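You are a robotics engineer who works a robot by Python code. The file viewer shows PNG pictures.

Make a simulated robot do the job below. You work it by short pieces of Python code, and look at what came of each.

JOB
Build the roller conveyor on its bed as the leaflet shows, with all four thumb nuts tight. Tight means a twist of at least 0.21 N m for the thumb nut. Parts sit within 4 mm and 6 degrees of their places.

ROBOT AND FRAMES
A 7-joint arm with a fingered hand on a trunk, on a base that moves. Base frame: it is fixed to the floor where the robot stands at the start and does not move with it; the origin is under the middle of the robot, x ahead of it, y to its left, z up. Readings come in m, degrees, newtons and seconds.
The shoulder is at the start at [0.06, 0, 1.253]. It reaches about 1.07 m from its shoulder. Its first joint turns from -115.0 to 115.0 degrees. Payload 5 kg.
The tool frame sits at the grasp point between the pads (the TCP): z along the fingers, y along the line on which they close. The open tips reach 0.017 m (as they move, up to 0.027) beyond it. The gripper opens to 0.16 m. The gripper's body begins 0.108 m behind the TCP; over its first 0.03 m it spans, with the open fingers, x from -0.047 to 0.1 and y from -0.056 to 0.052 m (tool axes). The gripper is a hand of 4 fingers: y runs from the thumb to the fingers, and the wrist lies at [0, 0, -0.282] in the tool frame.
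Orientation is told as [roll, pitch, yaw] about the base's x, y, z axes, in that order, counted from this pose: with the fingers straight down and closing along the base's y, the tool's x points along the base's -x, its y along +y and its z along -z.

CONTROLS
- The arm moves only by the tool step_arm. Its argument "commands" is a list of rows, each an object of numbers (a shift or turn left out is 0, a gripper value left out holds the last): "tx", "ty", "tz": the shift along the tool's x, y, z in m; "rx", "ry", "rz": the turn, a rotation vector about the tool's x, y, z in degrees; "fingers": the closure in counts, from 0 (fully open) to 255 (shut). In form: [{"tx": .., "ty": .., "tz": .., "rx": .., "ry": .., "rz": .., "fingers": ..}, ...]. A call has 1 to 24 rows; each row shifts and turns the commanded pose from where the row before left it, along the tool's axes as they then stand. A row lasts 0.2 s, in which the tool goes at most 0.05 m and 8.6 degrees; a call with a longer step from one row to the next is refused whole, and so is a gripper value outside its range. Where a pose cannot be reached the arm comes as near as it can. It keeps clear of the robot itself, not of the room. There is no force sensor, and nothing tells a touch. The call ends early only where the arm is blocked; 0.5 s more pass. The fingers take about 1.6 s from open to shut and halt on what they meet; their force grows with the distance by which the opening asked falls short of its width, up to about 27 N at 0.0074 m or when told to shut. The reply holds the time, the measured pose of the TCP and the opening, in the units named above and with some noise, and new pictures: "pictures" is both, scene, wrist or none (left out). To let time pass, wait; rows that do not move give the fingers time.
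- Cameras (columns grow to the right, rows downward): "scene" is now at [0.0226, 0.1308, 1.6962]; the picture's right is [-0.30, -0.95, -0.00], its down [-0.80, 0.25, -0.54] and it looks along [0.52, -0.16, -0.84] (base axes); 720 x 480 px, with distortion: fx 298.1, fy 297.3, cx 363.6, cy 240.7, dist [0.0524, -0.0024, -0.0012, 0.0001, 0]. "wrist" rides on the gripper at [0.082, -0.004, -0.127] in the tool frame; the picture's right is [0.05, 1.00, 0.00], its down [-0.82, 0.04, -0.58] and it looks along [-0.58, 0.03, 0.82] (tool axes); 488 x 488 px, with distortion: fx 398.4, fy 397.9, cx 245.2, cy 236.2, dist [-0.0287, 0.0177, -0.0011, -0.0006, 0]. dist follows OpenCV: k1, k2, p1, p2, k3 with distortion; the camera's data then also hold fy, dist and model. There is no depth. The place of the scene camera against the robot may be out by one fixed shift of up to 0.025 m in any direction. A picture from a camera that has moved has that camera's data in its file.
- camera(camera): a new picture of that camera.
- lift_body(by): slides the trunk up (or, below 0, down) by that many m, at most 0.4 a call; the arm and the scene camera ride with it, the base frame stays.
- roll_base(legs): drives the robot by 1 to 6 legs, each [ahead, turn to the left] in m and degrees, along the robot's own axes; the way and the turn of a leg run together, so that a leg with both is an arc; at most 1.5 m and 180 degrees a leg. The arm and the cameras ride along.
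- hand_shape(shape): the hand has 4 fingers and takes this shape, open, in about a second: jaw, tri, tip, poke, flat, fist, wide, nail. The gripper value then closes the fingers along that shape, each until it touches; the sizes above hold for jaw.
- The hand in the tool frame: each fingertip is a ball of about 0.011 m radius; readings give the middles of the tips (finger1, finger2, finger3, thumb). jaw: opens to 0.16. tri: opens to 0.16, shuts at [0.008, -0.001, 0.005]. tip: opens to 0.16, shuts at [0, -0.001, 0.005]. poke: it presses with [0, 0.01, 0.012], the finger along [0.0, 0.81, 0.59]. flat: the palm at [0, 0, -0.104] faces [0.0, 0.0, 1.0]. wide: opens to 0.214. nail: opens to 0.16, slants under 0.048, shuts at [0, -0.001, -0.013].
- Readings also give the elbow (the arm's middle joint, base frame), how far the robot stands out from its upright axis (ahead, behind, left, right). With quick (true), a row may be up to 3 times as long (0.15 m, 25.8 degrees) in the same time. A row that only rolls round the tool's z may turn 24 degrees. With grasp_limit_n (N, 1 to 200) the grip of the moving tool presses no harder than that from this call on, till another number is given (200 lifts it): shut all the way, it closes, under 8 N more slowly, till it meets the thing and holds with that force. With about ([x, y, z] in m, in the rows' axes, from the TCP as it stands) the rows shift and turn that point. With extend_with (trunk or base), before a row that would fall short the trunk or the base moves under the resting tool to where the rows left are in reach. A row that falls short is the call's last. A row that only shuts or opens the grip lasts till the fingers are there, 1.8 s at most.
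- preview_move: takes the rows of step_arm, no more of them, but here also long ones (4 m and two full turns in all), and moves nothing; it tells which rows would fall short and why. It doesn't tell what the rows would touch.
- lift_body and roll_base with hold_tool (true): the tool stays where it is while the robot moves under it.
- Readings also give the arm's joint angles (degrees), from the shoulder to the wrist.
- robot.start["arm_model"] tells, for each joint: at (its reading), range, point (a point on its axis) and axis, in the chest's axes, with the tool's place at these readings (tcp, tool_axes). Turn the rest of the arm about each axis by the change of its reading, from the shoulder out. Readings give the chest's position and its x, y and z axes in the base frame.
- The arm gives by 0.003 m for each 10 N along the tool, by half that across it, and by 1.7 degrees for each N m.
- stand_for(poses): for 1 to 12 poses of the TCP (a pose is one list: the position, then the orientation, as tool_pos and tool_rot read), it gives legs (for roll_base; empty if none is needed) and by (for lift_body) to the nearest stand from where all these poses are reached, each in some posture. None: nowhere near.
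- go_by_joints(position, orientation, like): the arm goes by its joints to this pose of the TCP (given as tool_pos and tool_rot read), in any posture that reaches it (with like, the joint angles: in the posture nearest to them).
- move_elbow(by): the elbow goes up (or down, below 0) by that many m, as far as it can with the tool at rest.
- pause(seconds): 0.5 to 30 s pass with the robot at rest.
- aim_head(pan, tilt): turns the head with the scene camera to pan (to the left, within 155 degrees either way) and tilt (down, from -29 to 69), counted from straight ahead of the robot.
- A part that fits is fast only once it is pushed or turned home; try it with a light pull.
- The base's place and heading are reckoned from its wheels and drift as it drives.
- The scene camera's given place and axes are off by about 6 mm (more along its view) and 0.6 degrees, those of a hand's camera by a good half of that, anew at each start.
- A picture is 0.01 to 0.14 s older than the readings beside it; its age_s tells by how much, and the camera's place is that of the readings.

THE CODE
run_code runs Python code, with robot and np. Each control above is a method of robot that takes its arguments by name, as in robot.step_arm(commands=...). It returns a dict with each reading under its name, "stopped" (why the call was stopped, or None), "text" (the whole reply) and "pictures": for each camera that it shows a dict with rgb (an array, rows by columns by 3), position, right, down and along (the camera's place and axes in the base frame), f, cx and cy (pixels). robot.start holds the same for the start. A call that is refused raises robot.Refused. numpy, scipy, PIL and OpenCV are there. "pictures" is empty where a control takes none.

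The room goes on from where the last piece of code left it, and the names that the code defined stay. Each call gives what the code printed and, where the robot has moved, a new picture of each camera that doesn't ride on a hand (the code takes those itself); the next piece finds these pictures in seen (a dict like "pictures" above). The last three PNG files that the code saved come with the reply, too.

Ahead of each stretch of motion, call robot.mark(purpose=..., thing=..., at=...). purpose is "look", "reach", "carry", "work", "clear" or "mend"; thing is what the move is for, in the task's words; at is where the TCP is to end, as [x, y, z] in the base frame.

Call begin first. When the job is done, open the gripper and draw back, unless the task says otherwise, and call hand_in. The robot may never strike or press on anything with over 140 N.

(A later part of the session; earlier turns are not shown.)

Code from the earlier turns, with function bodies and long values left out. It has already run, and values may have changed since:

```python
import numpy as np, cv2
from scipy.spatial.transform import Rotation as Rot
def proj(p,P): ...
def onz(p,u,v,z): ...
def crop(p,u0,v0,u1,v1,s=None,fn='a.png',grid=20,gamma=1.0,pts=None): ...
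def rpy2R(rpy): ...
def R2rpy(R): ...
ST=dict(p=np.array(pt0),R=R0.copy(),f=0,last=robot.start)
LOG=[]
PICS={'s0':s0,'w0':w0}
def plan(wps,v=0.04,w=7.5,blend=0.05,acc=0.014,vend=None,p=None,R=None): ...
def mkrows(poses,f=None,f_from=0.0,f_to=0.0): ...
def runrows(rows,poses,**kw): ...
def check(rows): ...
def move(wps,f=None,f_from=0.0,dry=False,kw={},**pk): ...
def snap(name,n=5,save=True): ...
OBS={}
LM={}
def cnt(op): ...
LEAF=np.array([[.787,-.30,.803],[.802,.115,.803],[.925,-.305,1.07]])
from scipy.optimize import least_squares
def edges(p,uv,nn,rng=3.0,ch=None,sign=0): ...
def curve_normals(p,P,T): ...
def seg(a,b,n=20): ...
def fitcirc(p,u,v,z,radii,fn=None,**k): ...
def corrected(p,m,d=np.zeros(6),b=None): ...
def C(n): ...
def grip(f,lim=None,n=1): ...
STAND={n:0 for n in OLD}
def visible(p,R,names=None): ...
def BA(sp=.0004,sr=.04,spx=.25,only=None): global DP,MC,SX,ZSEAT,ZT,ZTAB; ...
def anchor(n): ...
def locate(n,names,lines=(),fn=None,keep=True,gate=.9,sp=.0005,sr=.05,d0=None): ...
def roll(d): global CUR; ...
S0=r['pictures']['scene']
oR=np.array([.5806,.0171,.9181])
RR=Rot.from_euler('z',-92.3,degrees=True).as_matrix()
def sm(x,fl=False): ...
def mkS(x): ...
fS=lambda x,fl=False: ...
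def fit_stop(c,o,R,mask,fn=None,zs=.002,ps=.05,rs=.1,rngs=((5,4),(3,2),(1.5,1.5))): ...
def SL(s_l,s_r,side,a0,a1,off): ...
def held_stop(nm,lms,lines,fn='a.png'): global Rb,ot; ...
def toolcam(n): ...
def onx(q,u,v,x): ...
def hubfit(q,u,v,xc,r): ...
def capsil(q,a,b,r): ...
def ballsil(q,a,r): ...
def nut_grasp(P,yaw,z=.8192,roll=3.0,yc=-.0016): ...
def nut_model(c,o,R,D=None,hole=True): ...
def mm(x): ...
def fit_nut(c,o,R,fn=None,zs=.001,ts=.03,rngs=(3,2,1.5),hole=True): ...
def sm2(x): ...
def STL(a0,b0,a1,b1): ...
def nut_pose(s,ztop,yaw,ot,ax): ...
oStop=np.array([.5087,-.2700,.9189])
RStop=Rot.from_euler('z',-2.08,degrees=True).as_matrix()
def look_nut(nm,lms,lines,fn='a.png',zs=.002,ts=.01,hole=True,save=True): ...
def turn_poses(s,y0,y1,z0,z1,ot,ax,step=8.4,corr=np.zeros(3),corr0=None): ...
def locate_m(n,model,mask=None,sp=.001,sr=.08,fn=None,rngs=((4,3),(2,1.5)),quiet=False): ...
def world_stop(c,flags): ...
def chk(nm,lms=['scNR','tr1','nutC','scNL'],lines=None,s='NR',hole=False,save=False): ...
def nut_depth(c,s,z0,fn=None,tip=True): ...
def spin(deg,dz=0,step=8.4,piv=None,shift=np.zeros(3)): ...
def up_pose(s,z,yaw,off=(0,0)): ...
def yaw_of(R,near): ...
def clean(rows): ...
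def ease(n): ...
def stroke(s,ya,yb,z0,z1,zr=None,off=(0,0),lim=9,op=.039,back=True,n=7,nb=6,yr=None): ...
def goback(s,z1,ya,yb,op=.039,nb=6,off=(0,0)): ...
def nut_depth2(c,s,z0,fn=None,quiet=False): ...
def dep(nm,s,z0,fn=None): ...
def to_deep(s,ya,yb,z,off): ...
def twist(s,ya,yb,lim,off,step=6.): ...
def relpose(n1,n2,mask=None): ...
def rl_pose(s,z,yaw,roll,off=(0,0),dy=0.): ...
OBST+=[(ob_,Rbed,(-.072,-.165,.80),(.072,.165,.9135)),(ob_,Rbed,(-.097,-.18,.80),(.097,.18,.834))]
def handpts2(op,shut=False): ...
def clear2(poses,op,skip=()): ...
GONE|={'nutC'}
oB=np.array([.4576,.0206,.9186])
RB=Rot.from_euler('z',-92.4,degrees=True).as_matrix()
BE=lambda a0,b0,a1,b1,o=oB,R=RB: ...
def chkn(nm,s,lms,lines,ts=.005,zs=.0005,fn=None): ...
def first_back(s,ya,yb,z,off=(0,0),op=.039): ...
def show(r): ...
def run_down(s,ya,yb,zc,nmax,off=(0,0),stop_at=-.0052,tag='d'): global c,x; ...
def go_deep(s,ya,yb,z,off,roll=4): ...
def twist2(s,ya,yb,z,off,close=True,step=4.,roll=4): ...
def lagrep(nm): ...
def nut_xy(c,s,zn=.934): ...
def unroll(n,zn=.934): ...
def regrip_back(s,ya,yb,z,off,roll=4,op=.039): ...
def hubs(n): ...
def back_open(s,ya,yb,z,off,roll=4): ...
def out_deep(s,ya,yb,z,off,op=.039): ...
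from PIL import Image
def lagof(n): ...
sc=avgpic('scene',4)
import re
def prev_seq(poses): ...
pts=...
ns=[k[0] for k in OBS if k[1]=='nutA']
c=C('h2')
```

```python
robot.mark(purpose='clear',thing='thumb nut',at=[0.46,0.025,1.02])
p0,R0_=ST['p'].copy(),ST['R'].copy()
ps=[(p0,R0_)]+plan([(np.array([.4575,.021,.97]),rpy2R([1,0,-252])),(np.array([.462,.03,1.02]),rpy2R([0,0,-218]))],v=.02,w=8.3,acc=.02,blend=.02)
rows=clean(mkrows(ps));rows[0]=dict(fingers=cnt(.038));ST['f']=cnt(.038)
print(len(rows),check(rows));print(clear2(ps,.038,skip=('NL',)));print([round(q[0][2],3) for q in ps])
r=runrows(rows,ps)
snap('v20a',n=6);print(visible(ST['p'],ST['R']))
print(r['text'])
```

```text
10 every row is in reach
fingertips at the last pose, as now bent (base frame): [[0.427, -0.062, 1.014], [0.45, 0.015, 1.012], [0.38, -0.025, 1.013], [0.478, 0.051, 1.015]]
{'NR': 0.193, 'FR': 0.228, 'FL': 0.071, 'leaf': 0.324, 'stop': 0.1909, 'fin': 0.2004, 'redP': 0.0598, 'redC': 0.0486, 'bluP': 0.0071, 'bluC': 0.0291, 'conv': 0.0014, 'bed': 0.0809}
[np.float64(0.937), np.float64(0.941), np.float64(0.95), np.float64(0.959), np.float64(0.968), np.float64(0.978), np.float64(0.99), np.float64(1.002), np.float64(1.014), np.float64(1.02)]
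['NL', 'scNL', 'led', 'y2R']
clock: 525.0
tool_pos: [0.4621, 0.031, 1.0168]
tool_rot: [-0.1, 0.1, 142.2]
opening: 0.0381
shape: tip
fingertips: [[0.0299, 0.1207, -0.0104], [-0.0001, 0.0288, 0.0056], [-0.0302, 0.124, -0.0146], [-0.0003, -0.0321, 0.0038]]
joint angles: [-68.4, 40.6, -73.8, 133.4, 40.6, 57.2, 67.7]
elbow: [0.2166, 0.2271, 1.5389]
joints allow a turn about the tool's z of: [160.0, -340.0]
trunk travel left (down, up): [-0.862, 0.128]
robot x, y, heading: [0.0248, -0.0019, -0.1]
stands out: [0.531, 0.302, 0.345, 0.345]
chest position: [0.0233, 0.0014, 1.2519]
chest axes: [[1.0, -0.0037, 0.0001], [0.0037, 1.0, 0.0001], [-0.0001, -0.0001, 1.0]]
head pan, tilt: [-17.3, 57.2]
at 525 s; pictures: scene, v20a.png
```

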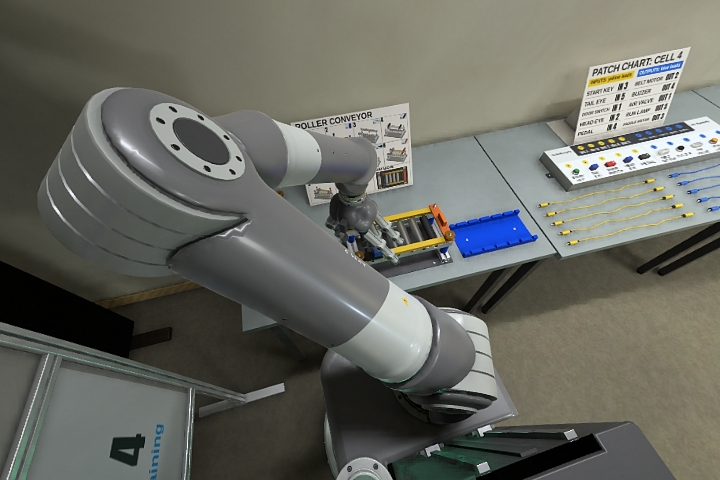

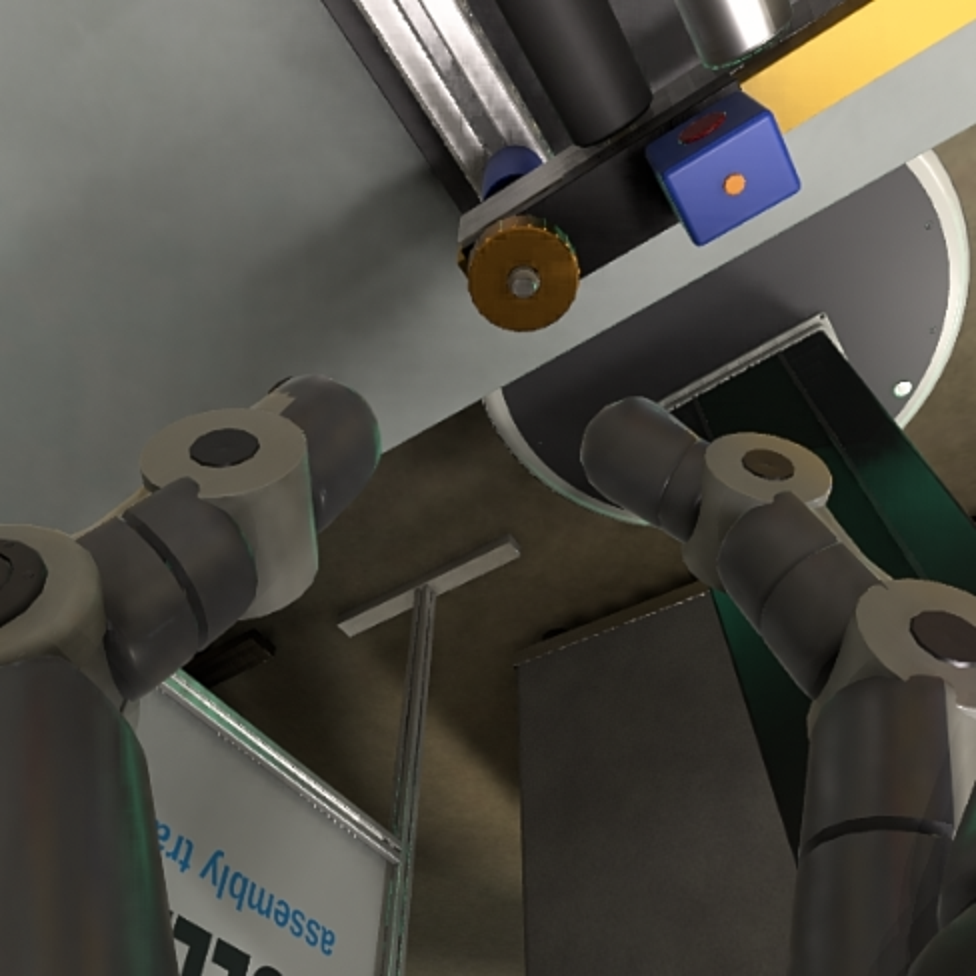

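```python
xs=[float(re.search(r'robot x, y, heading: \[([-\d.]+)',l).group(1)) for l in LOG if 'robot x, y, heading' in l];print(max(xs))
d=min(.145,max(xs)-xs[-1]+.002);print(d)
robot.mark(purpose='reach',thing='thumb nut',at=[0.8877,0.2232,0.819])
r=roll(d)
print(r['text'])
snap('v20b',n=8);c=C('v20b');print(visible(c['tcp'],c['Rt']))
crop(c,0,0,488,488,fn='a.png',pts=[proj(c,LM[k]) for k in ('FL','NL','led','scNL','scFL')])
```

```text
0.1661
0.1433
[0.1647, 0.0, -0.4] [0.1673, -0.0007, 1.2521] [[1.0, -0.0072, 0.0004], [0.0072, 1.0, -0.0001], [-0.0004, 0.0001, 1.0]]
clock: 526.8
tool_pos: [0.6039, 0.0312, 1.0161]
tool_rot: [0.0, 0.1, 141.9]
opening: 0.0381
shape: tip
fingertips: [[0.0299, 0.1207, -0.0104], [-0.0001, 0.0288, 0.0056], [-0.0302, 0.124, -0.0146], [-0.0003, -0.0321, 0.0038]]
joint angles: [-68.3, 40.7, -73.7, 133.4, 40.6, 57.3, 67.9]
elbow: [0.3622, 0.227, 1.5372]
trunk travel left (down, up): [-0.861, 0.129]
robot x, y, heading: [0.1647, 0.0, -0.4]
stands out: [0.531, 0.302, 0.345, 0.345]
chest position: [0.1673, -0.0007, 1.2521]
chest axes: [[1.0, -0.0072, 0.0004], [0.0072, 1.0, -0.0001], [-0.0004, 0.0001, 1.0]]
head pan, tilt: [-17.3, 57.2]
['FL', 'scNL', 'scFL', 'y1R']
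at 527 s; pictures: scene, v20b.png, a.png
```

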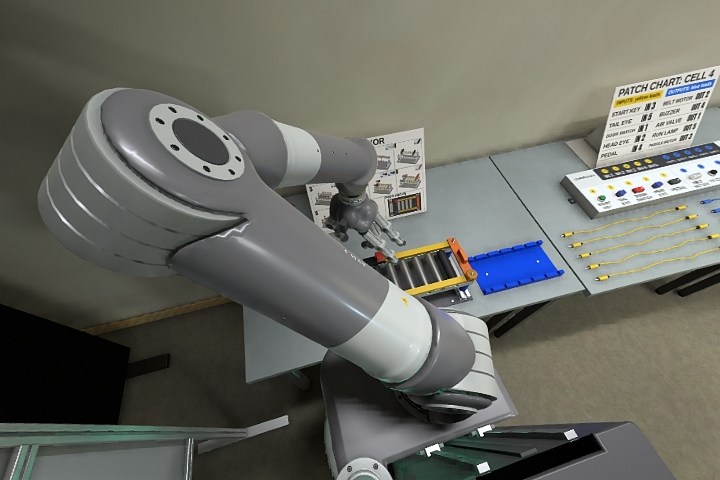

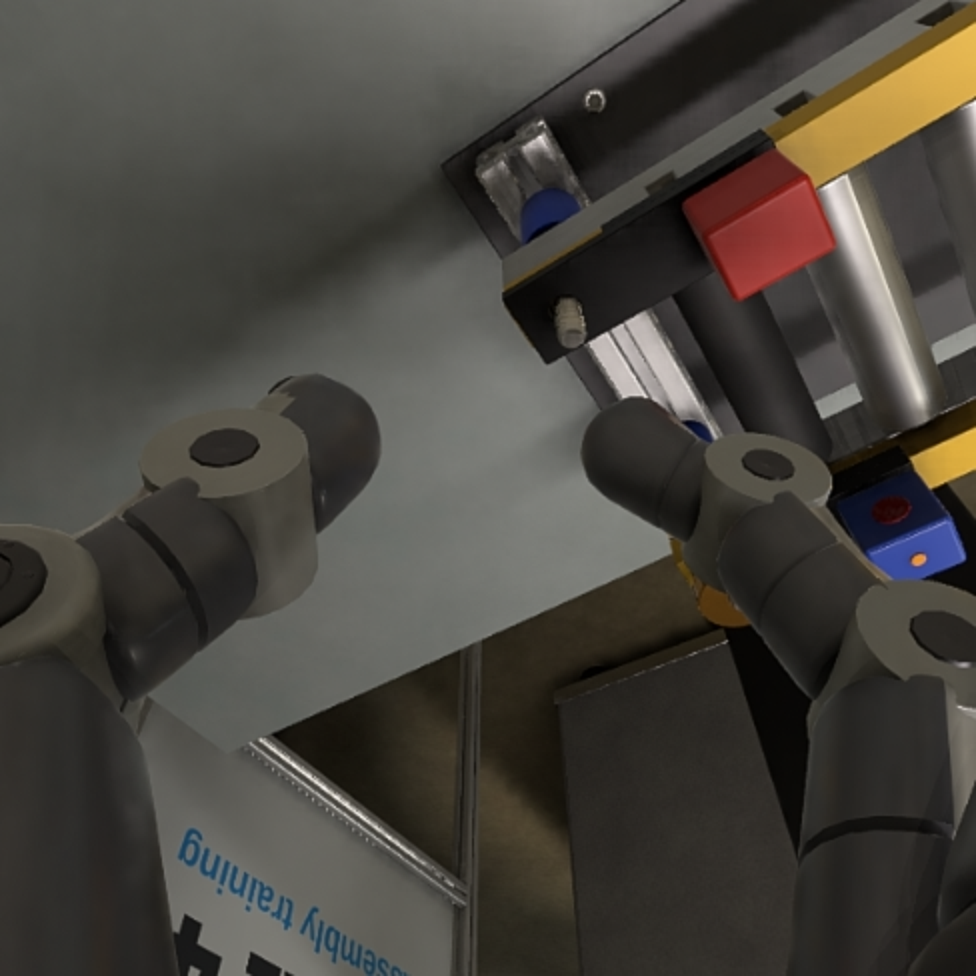

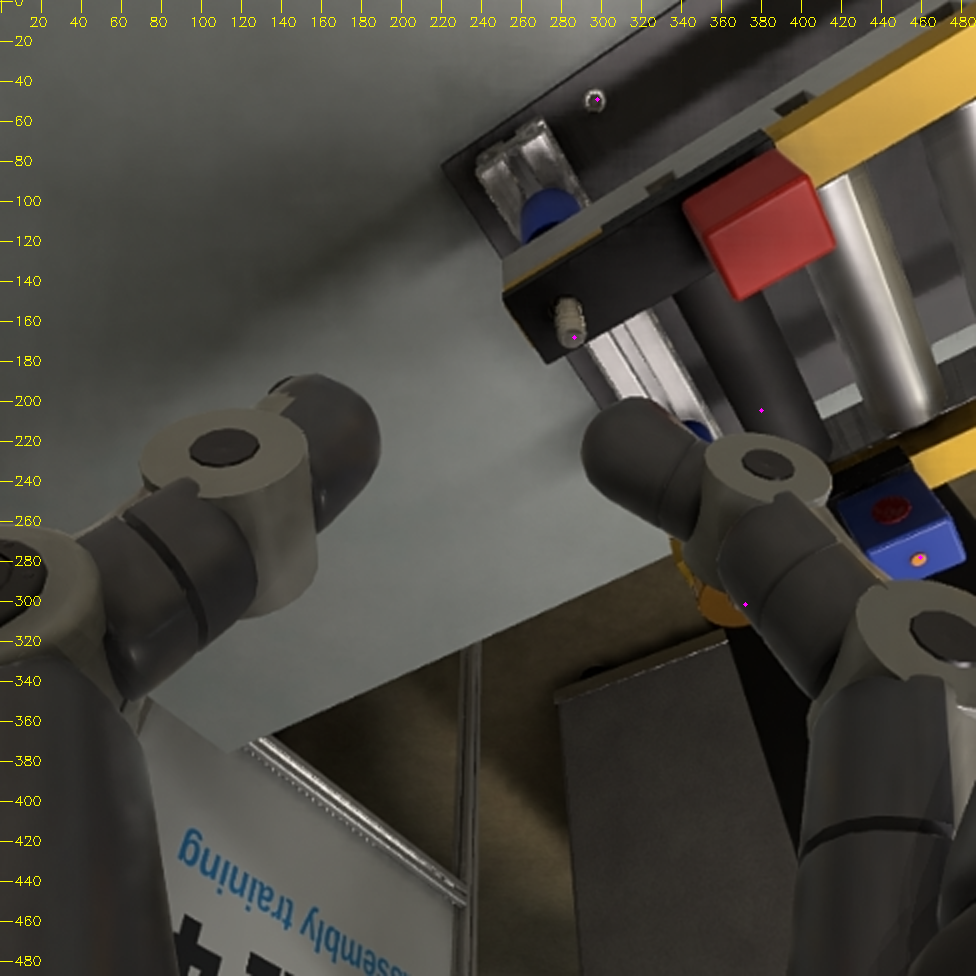

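```python
def reBA(**k):
    global oStop,RStop,oB,RB,OBST,LEAF,oR,RR
    K=('NR','NL','FR','FL');A=np.array([LM[q] for q in K]);BA(**k);B=np.array([LM[q] for q in K])
    a,b=A-A.mean(0),B-B.mean(0);th=np.arctan2((a[:,0]*b[:,1]-a[:,1]*b[:,0]).sum(),(a[:,:2]*b[:,:2]).sum());Q=Rot.from_euler('z',th).as_matrix()
    T=lambda P:(np.array(P)-A.mean(0))@Q.T+B.mean(0)
    oStop,oB,LEAF=T(oStop),T(oB),T(LEAF);RStop,RB=Q@RStop,Q@RB;OBST=[(T(o_),Q@R_,lo,hi) for o_,R_,lo,hi in OBST]
    print('map moved mm',((B.mean(0)-A.mean(0))*1e3).round(2),'deg',round(np.degrees(th),3))
def BE(a0,b0,a1,b1):return (oB+RB@[a0,b0,0],oB+RB@[a1,b1,0])
def RE(a0,b0,a1,b1):o_,R_=OBST[2][:2];return (o_+R_@[a0,b0,0],o_+R_@[a1,b1,0])
STAND['v20a']=2
c=locate('v20a',['NL','led'],[],keep=True)
c=locate('v20b',['FL','scFL','led'],[],sp=.002,sr=.15,fn='a.png')
reBA(only=['v20a','v20b'])
print({k:LM[k].round(4).tolist() for k in('FL','FR','NL','NR','nutA','nutB')})
```

```text
v20a tcp [0.4623 0.0313 1.0171] [ -0.12   0.16 142.29] d [ 0.39 -1.12 -0.35] [ 0.   -0.    0.02] {'NL': [0.6, 0.3], 'led': [-0.2, -0.8]} []
v20b tcp [0.6035 0.0296 1.0133] [  0.22  -0.53 142.14] d [-0.74 -0.44 -3.34] [0.17 0.67 0.28] {'FL': [-0.1, -0.1], 'scFL': [-0.0, 0.3], 'led': [0.1, -0.1]} []
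cost 1646471.4 n 191 mount mm [2.8955 1.1749 5.4966] deg [-0.0395 -0.168  -0.0987] ZT 0.9371 stands {0: [-35.93, 47.59, 0.1, -0.0, 0.01, -28.67], 1: [-35.5, 48.93, 0.29, -0.01, -0.02, -28.45], 2: [-33.8, 48.54, 0.01, 0.07, -0.02, -28.43]}
h15 d [ 0.36  0.17 -0.02] [-0.01 -0.    0.05] {'FR': [0.6, 0.3], 'nutD': [0.7, 0.7], 'led': [1.2, -3.1]}
h17 d [ 0.04 -0.06  0.01] [-0. -0.  0.] {'tr1': [1.2, 0.2]}
h2 d [-0.15  0.18 -0.1 ] [-0.    0.01  0.  ] {'scNL': [0.6, -0.1], 'FL': [0.6, 0.4], 'nutC': [0.3, 0.4], 'nutB': [0.3, 0.5], 'nutA': [0.4, 0.5], 'stR': [0.5, 0.4], 'r1R': [0.8, -0.2], 'led': [2.8, 2.4]}
h3 d [-0.47 -0.08 -0.08] [ 0.    0.   -0.01] {'FL': [2.2, -0.2], 'FR': [0.2, 0.5], 'nutD': [0.2, 0.3], 'r2L': [0.1, 0.4], 'nutC': [2.1, 0.3], 'y1R': [1.1, -0.6], 'scFR': [0.6, 0.3], 'led': [0.6, -0.9], 'blH': [1.3, -0.3]}
h7 d [-0.47  0.18 -0.27] [-0.01  0.01  0.01] {'FL': [-1.3, -1.4], 'NL': [-0.8, -0.1], 'y2R': [-1.1, -0.1]}
i15 d [-0.72  0.15  0.  ] [-0.01  0.    0.01] {'nutD': [0.8, 0.9], 'led': [1.3, -3.1]}
i17 d [-0.11 -0.09  0.08] [-0.  0. -0.] {'tr1': [1.2, 0.4]}
i3 d [-0.6   0.13  0.31] [0.02 0.01 0.02] {'FR': [0.3, 0.8], 'nutD': [0.2, 0.4], 'r2L': [0.2, 0.2], 'scFR': [0.6, 0.2], 'led': [0.9, -0.8], 'y1R': [1.7, -1.1], 'blH': [1.4, -0.3]}
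i5b d [-0.24  0.11  0.07] [ 0.    0.   -0.01] {'scNR': [-0.3, 0.3], 'rdH': [1.5, 0.4]}
j1 d [ 0.13 -0.81 -0.06] [ 0.    0.01 -0.  ] {'NR': [-1.8, 0.5], 'scNR': [-1.0, 0.2], 'sp2': [-0.7, 0.5], 'nutD': [-0.5, 0.3]}
j15 d [-0.25  0.55 -0.18] [0.   0.01 0.  ] {'nutD': [0.5, 0.5], 'led': [0.6, -3.3], 'FL': [1.7, -1.0]}
j16 d [ 0.12  0.21 -0.15] [ 0.02 -0.01 -0.01] {'scNL': [-0.1, -0.4], 'scFL': [0.7, 0.1], 'scNR': [-0.5, 0.1], 'NL': [-0.2, -0.9]}
j17 d [ 0.12 -0.43 -1.02] [-0.01 -0.01  0.  ] {'tr1': [1.4, 0.4], 'FR': [2.2, -0.3], 'NR': [1.3, -0.1]}
j2 d [ 0.15  0.2  -0.28] [-0.01 -0.02  0.01] {'scNL': [0.5, 0.2], 'scFL': [0.1, 0.9], 'nutC': [0.6, 0.5], 'stR': [0.7, 0.6], 'NL': [1.7, 0.0], 'r1R': [1.8, -0.2], 'y2R': [0.9, 0.5], 'y1R': [0.9, 0.3], 'blH': [0.7, 0.2]}
j3 d [ 0.66  0.19 -0.51] [-0.02  0.   -0.  ] {'FL': [3.2, -0.2], 'scFR': [0.3, 0.5], 'y1R': [1.6, -1.0], 'y2R': [1.4, -1.3], 'rdH': [0.9, 0.6], 'blH': [1.8, -0.0]}
j4 d [ 0.52 -0.26  0.45] [-0.   -0.01 -0.  ] {'scFR': [0.1, 1.8]}
r15 d [-0.    0.07  0.  ] [-0.01  0.01 -0.01] {'nutD': [0.5, 0.8], 'led': [0.6, -2.9], 'FL': [1.9, -0.9]}
r16 d [-0.14 -0.29 -0.17] [ 0.01 -0.02 -0.  ] {'scNL': [-0.1, -0.2], 'scFL': [0.6, 0.4], 'scNR': [-0.3, 0.0], 'NL': [-0.3, -1.0]}
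r17 d [-0.12 -0.36 -0.49] [-0.01 -0.01 -0.  ] {'tr1': [1.7, 0.4], 'FR': [2.3, -0.3], 'NR': [1.2, 0.0]}
v20a d [254.59  -0.39 196.06] [ 0.01 -0.01  0.15] {'NL': [107.2, 100.1], 'led': [-64.7, -40.1]}
v20b d [  0.13  -0.09 -46.23] [0.04 0.07 0.02] {'FL': [1.5, 20.6], 'scFL': [25.4, 15.9], 'led': [-122.3, -358.8]}
v6 d [ 0.02 -0.17 -0.14] [-0.02  0.   -0.05] {'FL': [0.7, -0.5], 'NL': [0.7, -1.0], 'FR': [-0.4, 0.5], 'NR': [-0.9, 0.6], 'scNR': [-0.4, 0.3]}
w0 d [-0.16 -0.07  0.29] [-0.02 -0.   -0.  ] {'scNR': [-0.2, -0.4], 'scFR': [-0.8, 0.0], 'tr1': [-0.8, -0.0], 'tr2': [-1.5, -0.2], 'NR': [-0.1, -0.1], 'FR': [-0.6, 0.2], 'nutD': [-0.4, -0.2], 'sp1': [-0.5, 0.2], 'sp2': [-0.6, 0.1], 'sp3': [-0.8, 0.3], 'r2R': [-1.3, 0.2], 'r2L': [-0.5, 0.4], 'rdH': [0.2, 0.3]}
w1 d [-0.45  0.07  0.68] [ 0.   -0.   -0.03] {'scNR': [-0.5, -0.7], 'scFR': [-0.7, 0.1], 'scNL': [0.4, 0.1], 'scFL': [-0.3, 0.6], 'NR': [-0.7, -0.3], 'FR': [-0.5, 0.0], 'NL': [0.6, 0.3], 'FL': [0.4, 0.3], 'nutD': [-0.7, -0.1], 'r2L': [-0.5, 0.5], 'nutC': [0.4, 0.4], 'nutB': [0.3, 0.5], 'nutA': [0.2, 0.5], 'stR': [0.3, 0.6], 'r1R': [0.7, -0.1], 'led': [4.3, 1.1], 'y2R': [0.4, 0.2], 'y1R': [0.6, 0.0], 'rdH': [0.2, 1.5], 'blH': [0.6, 1.3]}
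w12 d [-0.17  0.37  0.11] [0. 0. 0.] {'tr2': [2.7, 0.9]}
w13 d [-0.42  0.01  0.45] [-0.02 -0.   -0.03] {'y1R': [0.8, -0.7], 'y2R': [1.3, -0.6], 'blH': [0.6, -0.8], 'led': [-1.6, 5.3], 'rdH': [0.9, -0.6]}
w16 d [ 0.57 -0.33  0.89] [0.07 0.   0.  ] {'scFL': [1.7, -1.0], 'scFR': [0.1, 0.2], 'led': [-8.1, -0.4], 'nutD': [0.8, 0.2]}
w17 d [-0.12  0.04  0.02] [ 0.  0. -0.] {'nutC': [0.7, -0.7], 'stR': [1.1, -1.2], 'nutB': [3.2, -3.0]}
w18 d [-0.11 -0.2  -0.03] [ 0.   -0.01  0.01] {'tr1': [1.1, 0.4], 'tr2': [1.3, 0.3], 'nutD': [2.3, 0.9]}
w2 d [-0.36  0.09 -0.7 ] [ 0.02  0.03 -0.  ] {'sp1': [-0.9, 1.5], 'sp3': [-0.7, 0.6], 'nutD': [-0.7, 1.5], 'r2R': [-0.7, 0.9]}
w3 d [0.02 0.   0.03] [-0. -0.  0.] {'nutA': [1.2, 1.5], 'stL': [2.2, 1.7]}
w4 d [ 0.12 -0.14  0.27] [-0. -0.  0.] {'sp3': [-1.2, 2.6]}
w5 d [ 0.01 -0.06  0.07] [-0.  0.  0.] {'r2R': [1.0, 2.0]}
w7 d [-0.02  0.02  0.02] [0. 0. 0.] {'tr1': [1.9, 0.3]}
w9 d [-0.3   0.22  0.15] [0. 0. 0.] {'tr1': [1.7, 0.8]}
map moved mm [-47.52  45.3   -0.54] deg -28.494
{'FL': [0.5929, 0.0134, 0.937], 'FR': [0.4448, -0.2369, 0.937], 'NL': [0.4877, 0.0757, 0.9371], 'NR': [0.3395, -0.1747, 0.9371], 'nutA': [1.0052, -0.0109, 0.8143], 'nutB': [0.9629, 0.0485, 0.8143]}
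at 527 s; pictures: a.png
```

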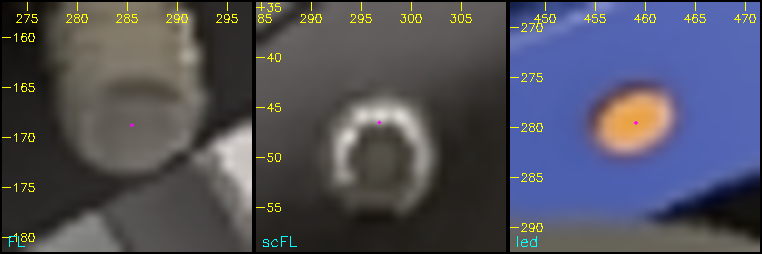

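```python
LM0={'NR': [0.4474, -0.2686, 0.9376], 'FR': [0.5694, -0.2731, 0.9375], 'nutD': [0.6704, -0.3679, 0.8146], 'NL': [0.4582, 0.0213, 0.9377], 'FL': [0.5801, 0.0167, 0.9376], 'scNL': [0.4347, -0.013, 0.8058], 'scFL': [0.6005, -0.0192, 0.8058], 'sp1': [0.6139, -0.4064, 0.8399], 'sp3': [0.8727, -0.6254, 0.84], 'r2R': [0.7722, -0.6285, 0.8255], 'r2L': [0.7845, -0.3388, 0.8255], 'sp2': [0.6014, -0.4886, 0.8399], 'scNR': [0.4265, -0.2327, 0.8059], 'scFR': [0.5923, -0.2389, 0.8059], 'tr1': [0.4789, -0.3826, 0.8033], 'tr2': [0.4721, -0.5664, 0.8033], 'nutC': [0.7374, 0.0798, 0.8145], 'nutB': [0.8877, 0.2232, 0.8145], 'nutA': [0.9533, 0.1913, 0.8145], 'stR': [0.7477, 0.1536, 0.8056], 'r1R': [0.4212, 0.0824, 0.8255], 'led': [0.4553, -0.0356, 0.9476], 'y2R': [0.5591, 0.0784, 0.8133], 'y1R': [0.6125, 0.0816, 0.8133], 'stL': [0.7924, 0.2679, 0.8056], 'rdH': [0.7071, -0.11, 0.8104], 'blH': [0.6891, 0.0309, 0.8104]}
for k,v in LM0.items():LM[k]=np.array(v)
MC=np.array([0.0023,0.0015,0.0048,-0.0001,-0.002,-0.0009])
SX={0:np.array([-0.002,-0.0021,0.0001,0.0002,0.,-0.0034]),1:np.array([-0.0016,-0.0003,0.0002,-0.0003,-0.0001,-0.0011])}
for k in [k for k in OBS if k[0] in('v20a','v20b')]:del OBS[k]
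print([(k[0],STAND[k[0]]) for k in OBS if k[1]=='led'])
for k in [k for k in OBS if k[1]=='led']:OBS[(k[0],'led0')]=OBS.pop(k)
LM['led0']=np.array([.69,-.025,.84])
CUR=2;BA();CUR=3
print({k:((LM[k]-LM0[k])*1e3).round(2).tolist() for k in('FL','FR','NL','NR','nutA','nutB','scFL','led')},LM['led0'])
GONE.add('led0')
RStop=Rot.from_euler('z',-np.arcsin(.0363)).as_matrix();oStop=np.array([.5087,-.27,.9189]);RB=Rot.from_euler('z',-92.3,degrees=True).as_matrix();oB=np.array([.4576,.0206,.9186]);oR=np.array([.5806,.0171,.9186]);Rc_=Rot.from_euler('z',-np.arcsin(.037)).as_matrix();oc=np.array([.5138,-.1259,0])
OBST=[(o_,R_,q[2],q[3]) for (o_,R_),q in zip([(oStop,RStop),(oStop,RStop),(oR,RB),(oR,RB),(oB,RB),(oB,RB),(oc,Rc_),(oc,Rc_)],OBST)]
LEAF=np.array([[.787,-.3,.803],[.802,.12,.803],[.925,-.305,1.07]])
```

```text
[('h2', 0), ('w1', 0), ('h3', 1), ('i3', 1), ('w13', 2), ('h15', 2), ('i15', 2), ('j15', 2), ('r15', 2), ('w16', 2)]
cost 78.7 n 186 mount mm [2.4681 1.4968 5.0564] deg [-0.0128 -0.1121 -0.0564] ZT 0.9376 stands {0: [-1.75, -1.98, 0.24, 0.0, 0.0, -0.23], 1: [-1.52, -0.32, 0.4, -0.02, -0.01, -0.09]}
{'FL': [0.14, 0.14, 0.02], 'FR': [-0.14, 0.25, -0.01], 'NL': [0.11, 0.2, 0.01], 'NR': [-0.1, 0.38, 0.06], 'nutA': [0.08, -0.18, -0.02], 'nutB': [0.12, -0.19, -0.01], 'scFL': [0.46, 0.12, -0.08], 'led': [0.0, 0.0, 0.0]} [ 0.6788 -0.024   0.8401]
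at 527 s; pictures: none, as the robot has not moved
```

```python
DP.pop('v20a',None);DP.pop('v20b',None)
c=locate('v20a',['NL','led'],[],keep=False)
def fit_stand(n,pts,lines=(),fn=None):
    p=PICS[n]
    def cam(d):return corrected(p,MC,d)
    d=np.zeros(6)
    for it in range(3):
        c=cam(d);LL=[]
        for a,b in lines:
            P,T=seg(a,b,16);uv,nn=curve_normals(c,P,T);o,st=edges(c,uv,nn,3 if it==0 else 2);ok=(st>3)&(uv.min(1)>5)&(uv.max(1)<482);LL.append((P[ok],(uv+o[:,None]*nn)[ok],nn[ok]))
        def f(d):
            c=cam(d);r=[d[:3]/[.003,.003,.0006],d[3:]/np.radians([.05,.05,.25])]
            for k,(u,w_) in pts.items():r.append((proj(c,LM[k])-u)*w_/.25)
            for P,e,nn in LL:
                if len(P)>1:r.append(((proj(c,P)-e)*nn).sum(1)/1.)
            return np.concatenate(r)
        d=least_squares(f,d,loss='soft_l1',f_scale=2,x_scale=1e-3).x
    c=cam(d);print('d',(d[:3]*1e3).round(2),np.degrees(d[3:]).round(2),{k:(proj(c,LM[k])-u).round(1).tolist() for k,(u,w_) in pts.items()},[round(float(np.median(((proj(c,P)-e_)*nn).sum(1))),2) for P,e_,nn in LL if len(P)>1]);return d,c
pts={'FL':(np.array([285.4,168.8]),1),'led':(np.array([459.0,279.5]),1),'scFL':(np.array([296.6,50.6]),.5)}
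d,c=fit_stand('v20b',pts)
crop(c,200,0,488,300,fn='a.png',pts=[proj(c,LM[k]) for k in pts]+[proj(c,q) for ab in (RE(-.014,-.013,.04,-.013),RE(-.014,.013,.04,.013),RE(-.014,-.013,-.014,.013)) for q in seg(*ab,8)[0]])
```

```text
v20a tcp [0.4623 0.0314 1.0173] [ -0.12   0.16 142.29] d [ 0.42 -1.   -0.13] [ 0.   -0.    0.02] {'NL': [0.2, 0.6], 'led': [-0.1, -0.4]} []
d [-0.27 -0.54 -0.31] [-0.01 -0.03  0.08] {'FL': [0.0, 0.2], 'led': [-0.1, -0.1], 'scFL': [0.3, -0.8]} []
at 527 s; pictures: a.png
```

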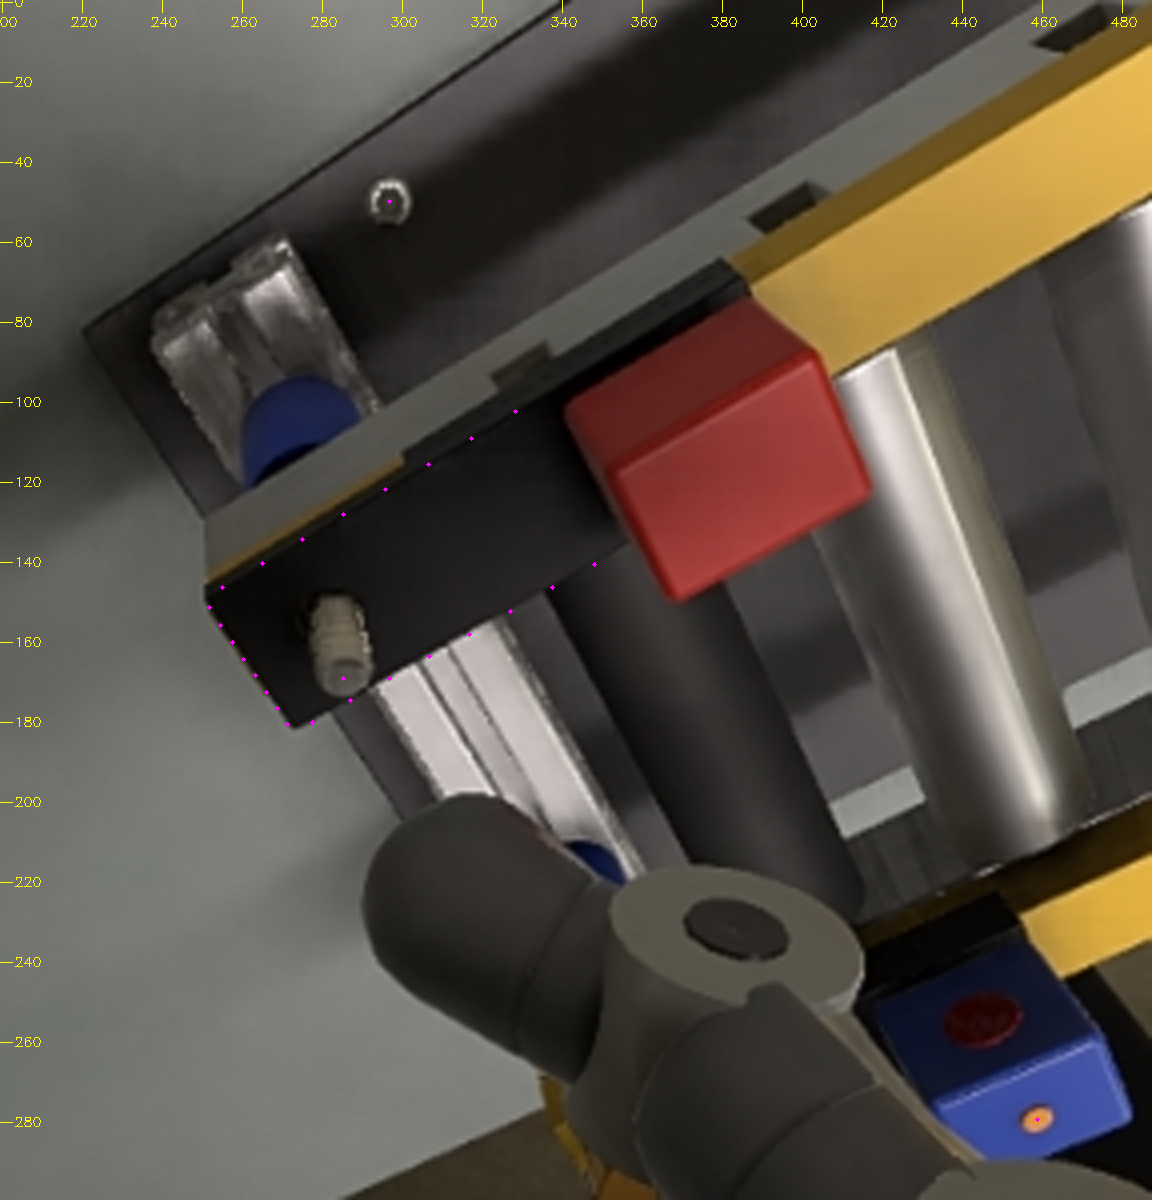

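```python
DP['v20b']=d;anchor('v20b')
def wallgap(poses,op):
    Hs=handpts2(op);Hs=np.vstack([Hs,[[0,0,z_,.056] for z_ in(-.13,-.16,-.2)],[[0,0,z_,.047] for z_ in(-.24,-.28,-.32)]]);g=9;gl=9
    a=LEAF[0];e1=LEAF[1]-a;e2=LEAF[2]-a
    for p,R in poses:
        Q=Hs[:,:3]@R.T+p;g=min(g,(1.035+.037*(Q[:,1]-.2)-Q[:,0]-Hs[:,3]).min())
        u=np.clip((Q-a)@e1/(e1@e1),0,1);v=np.clip((Q-a)@e2/(e2@e2),0,1);gl=min(gl,(np.linalg.norm(Q-a-u[:,None]*e1-v[:,None]*e2,axis=1)-Hs[:,3]).min())
    return dict(wall=round(g,3),leaf=round(gl,3))
pB,RgB=nut_grasp(LM['nutB'],-37,z=.819,yc=-.0005)
wps=[(np.array([.70,.17,1.0]),rpy2R([0,0,-125])),(np.array([.85,.225,.91]),rpy2R([2,0,-58])),(pB+[0,0,.033],RgB)]
ps=plan(wps,v=.04,w=8.3,blend=[.06,.05]);print(len(ps),wallgap(ps,.038),wallgap([(pB,RgB)],.038),clear2(ps,.038))
move(wps,v=.04,w=8.3,blend=[.06,.05],dry=True)
Hs=handpts2(.03);Q=Hs[:,:3]@RgB.T+pB;print('to nutA',(np.hypot(np.maximum(np.linalg.norm(Q[:,:2]-LM['nutA'][:2],axis=1)-.015,0),np.maximum(Q[:,2]-.8145,0))-Hs[:,3]).min())
```

```text
25 {'wall': np.float64(0.04), 'leaf': np.float64(0.017)} {'wall': np.float64(0.04), 'leaf': np.float64(0.035)} {'NR': 0.215, 'NL': 0.11, 'FR': 0.192, 'FL': 0.057, 'leaf': 0.017, 'stop': 0.1911, 'fin': 0.187, 'redP': 0.0745, 'redC': 0.0464, 'bluP': 0.0951, 'bluC': 0.0732, 'conv': 0.0796, 'bed': 0.1573}
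25 every row is in reach
fingertips at the last pose, as now bent (base frame): [[0.938, 0.338, 0.87], [0.907, 0.247, 0.848], [0.988, 0.304, 0.873], [0.87, 0.198, 0.847]]
to nutA 0.046766199645456835
at 527 s; pictures: scene
```

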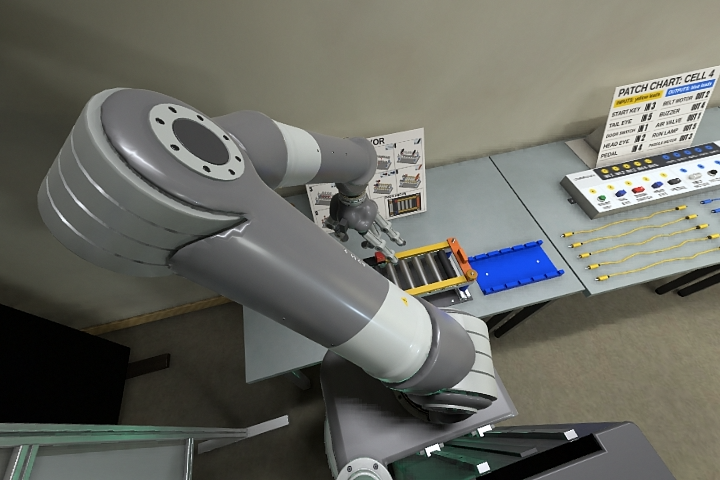

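```python
wps=[(np.array([.70,.185,1.0]),rpy2R([0,0,-122])),(np.array([.84,.24,.91]),rpy2R([2,0,-60])),(pB+[0,0,.033],RgB)]
kw=dict(v=.04,w=8.45,blend=[.06,.05],acc=.022,vend=.016)
ps=plan(wps,**kw);g=wallgap(ps,.038);print(len(ps),g)
assert len(ps)<=24 and g['leaf']>.028
r=move(wps,**kw)
snap('w20',n=8);c=C('w20');print(c['tcp'],R2rpy(c['Rt']),r['opening'])
u,v=proj(c,LM['nutB']);uv,x,rms=fitcirc(c,u,v,.8145,[.0148],fn='a.png');print(uv,x,rms,(x[:2]-LM['nutB'][:2])*1e3)
print(r['text'])
```

```text
24 {'wall': np.float64(0.04), 'leaf': np.float64(0.031)}
[0.8896 0.2244 0.8537] [  3.1508   0.1148 -37.1987] 0.0381
[234.2934 182.6695] [0.8891 0.2237 0.0148] 0.3540865488815911 [1.3018 0.6611]
clock: 532.1
tool_pos: [0.8895, 0.2244, 0.8532]
tool_rot: [3.1, 0.1, -37.2]
opening: 0.0381
shape: tip
fingertips: [[0.0299, 0.1207, -0.0104], [-0.0001, 0.0288, 0.0056], [-0.0302, 0.124, -0.0146], [-0.0003, -0.0321, 0.0038]]
joint angles: [-26.1, 67.3, -14.0, 66.0, 6.1, 54.3, -60.8]
elbow: [0.5619, 0.1528, 1.3657]
joints allow a turn about the tool's z of: [270.0, -140.0]
trunk travel left (down, up): [-0.861, 0.129]
robot x, y, heading: [0.1646, 0.0, -0.4]
stands out: [0.836, 0.302, 0.362, 0.345]
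chest position: [0.1676, -0.0006, 1.2524]
chest axes: [[1.0, -0.0073, 0.0], [0.0073, 1.0, -0.0003], [0.0, 0.0003, 1.0]]
head pan, tilt: [-17.3, 57.2]
at 532 s; pictures: scene, w20.png, a.png
```

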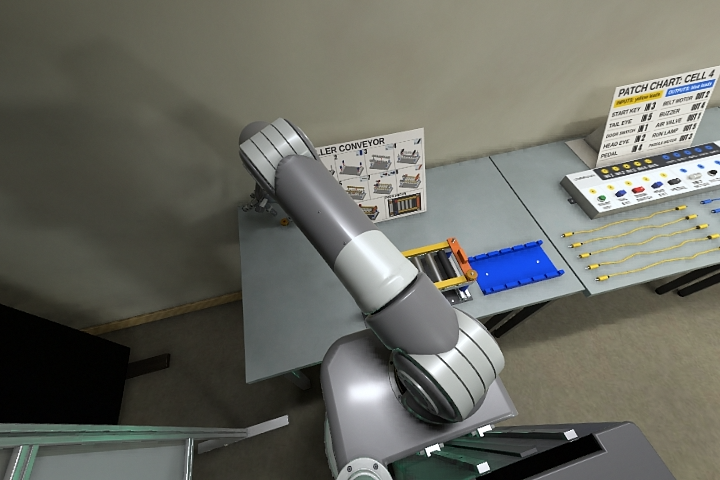

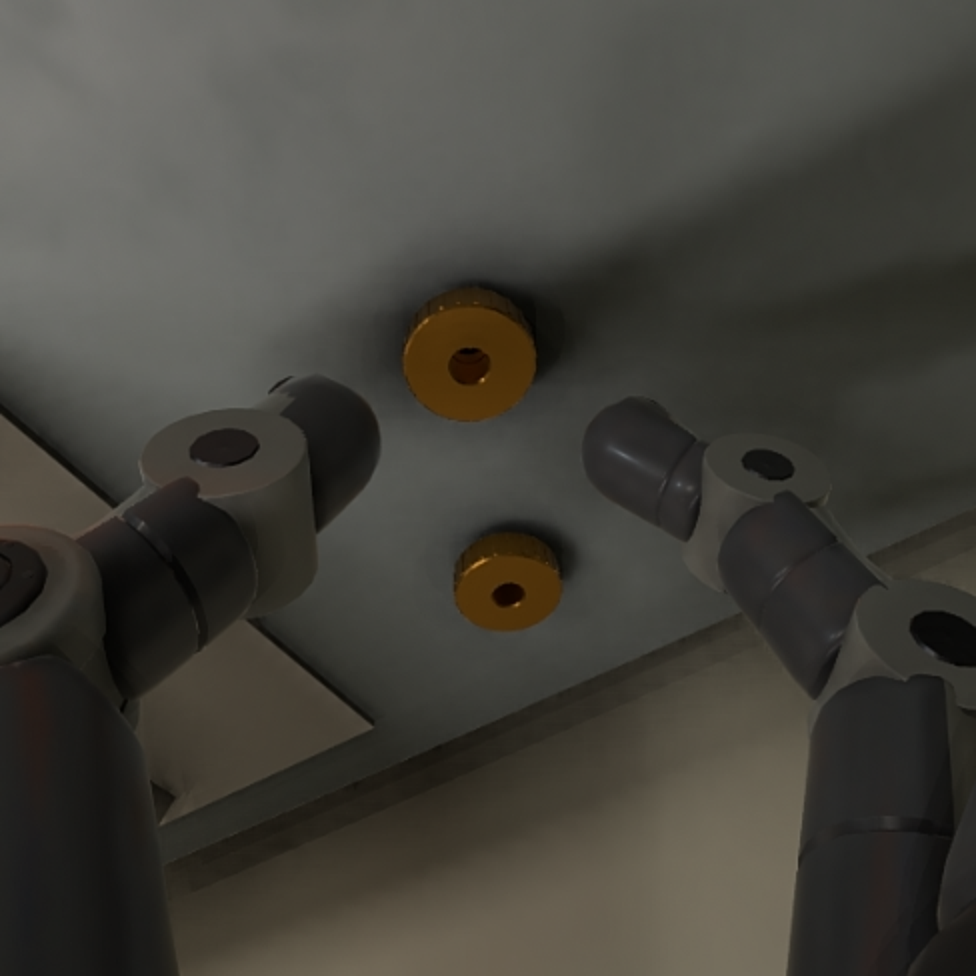

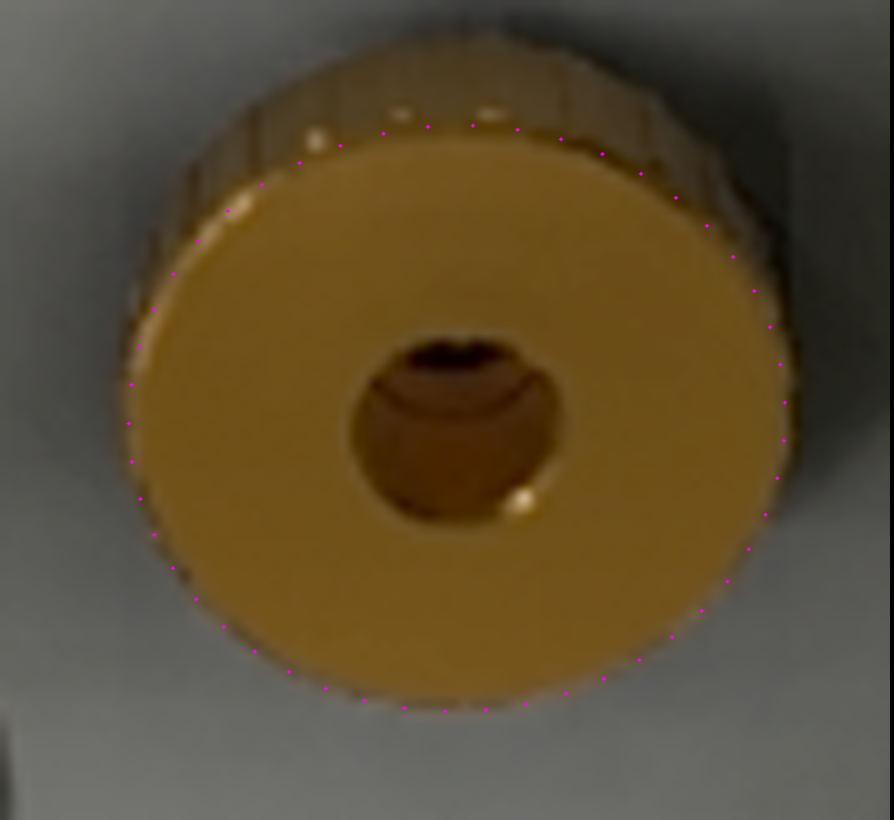

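```python
PB=np.r_[x[:2],.8145]
u,v=proj(c,LM['nutA']);uvA,xA,rms=fitcirc(c,u,v,.8145,[.0148]);print('nutA',xA,rms);PA=np.r_[xA[:2],.8145]
print('leaflet foot',onz(c,187,362,.801).round(3),onz(c,2,204,.801).round(3),'table back',onz(c,82,432,.7995).round(3),onz(c,360,310,.7995).round(3))
anchor('w20')
pB,RgB=nut_grasp(PB,-37,z=.8190,yc=-.0005)
r=move([(pB,RgB)],v=.012,acc=.006)
snap('k20',n=8);c=C('k20');print(c['tcp'],R2rpy(c['Rt']),r['opening'],'cmd-act',(ST['p']-c['tcp'])*1e3)
o,R=fit_nut(c,PB,np.eye(3),ts=.002,zs=.001,fn='a.png')
```

```text
nutA [0.9537 0.1915 0.0149] 0.16705460561165783
leaflet foot [0.989 0.114 0.801] [0.838 0.12  0.801] table back [ 1.009 -0.011  0.8  ] [1.018 0.232 0.8  ]
[0.8883 0.2234 0.8208] [  3.0512   0.0535 -37.1429] 0.0383 cmd-act [ 0.9388  0.4843 -1.7632]
nut top [0.8885 0.2241 0.8149] tilt deg [-0. -0.] rms 0.2 in tool [0.29 0.34 5.86] axis in tool [0.1 3. ]
at 533 s; pictures: scene, k20.png, a.png
```

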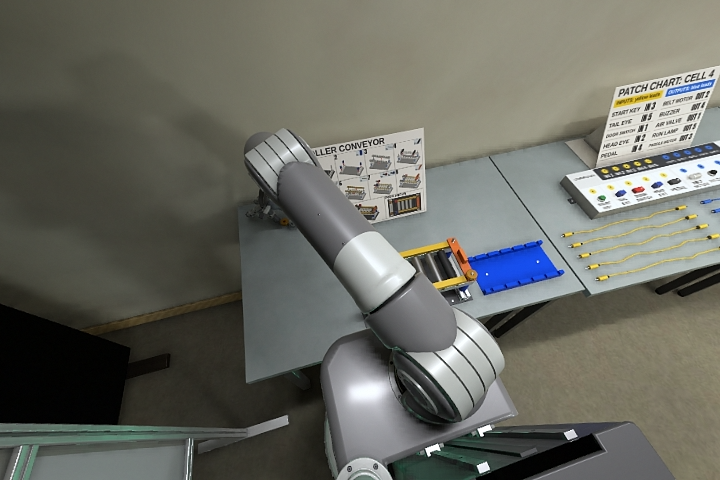

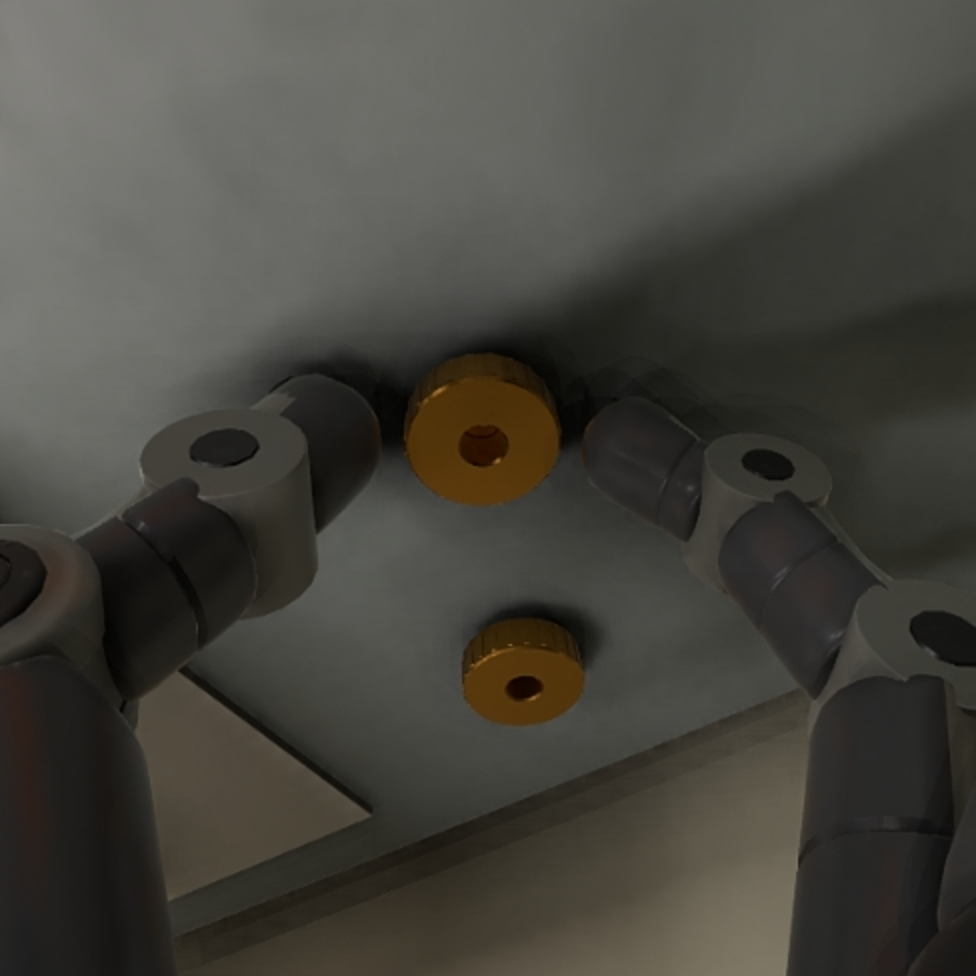

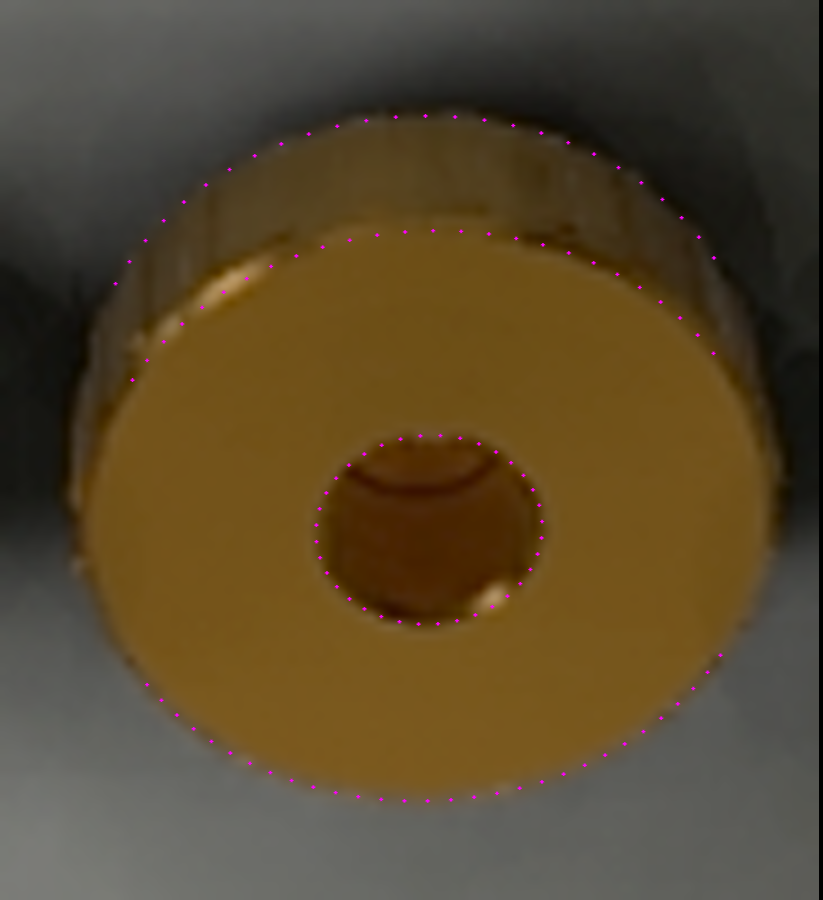

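```python
r=grip(255,lim=9)
snap('g20',n=8);c=C('g20');print(c['tcp'],R2rpy(c['Rt']),r['opening'])
o,R=fit_nut(c,o,np.eye(3),ts=.02,zs=.001,fn='a.png')
ot=(o-c['tcp'])@c['Rt'];Rb=c['Rt'].T@R;nax=Rb[:,2];print(ot,nax)
```

```text
[[0.0298, 0.1138, -0.0042], [0.0, 0.0221, 0.0059], [-0.0295, 0.1117, -0.0042], [0.0, -0.0245, 0.0042]]
[0.8889 0.2226 0.8204] [  2.8232   0.0419 -37.1008] 0.025
nut top [0.8885 0.2227 0.8151] tilt deg [ 0.3 -0.1] rms 0.21 in tool [ 0.37 -0.41  5.28] axis in tool [-0.2  3. ]
[ 0.0004 -0.0004  0.0053] [-0.0043  0.0518 -0.9987]
at 535 s; pictures: scene, g20.png, a.png
```

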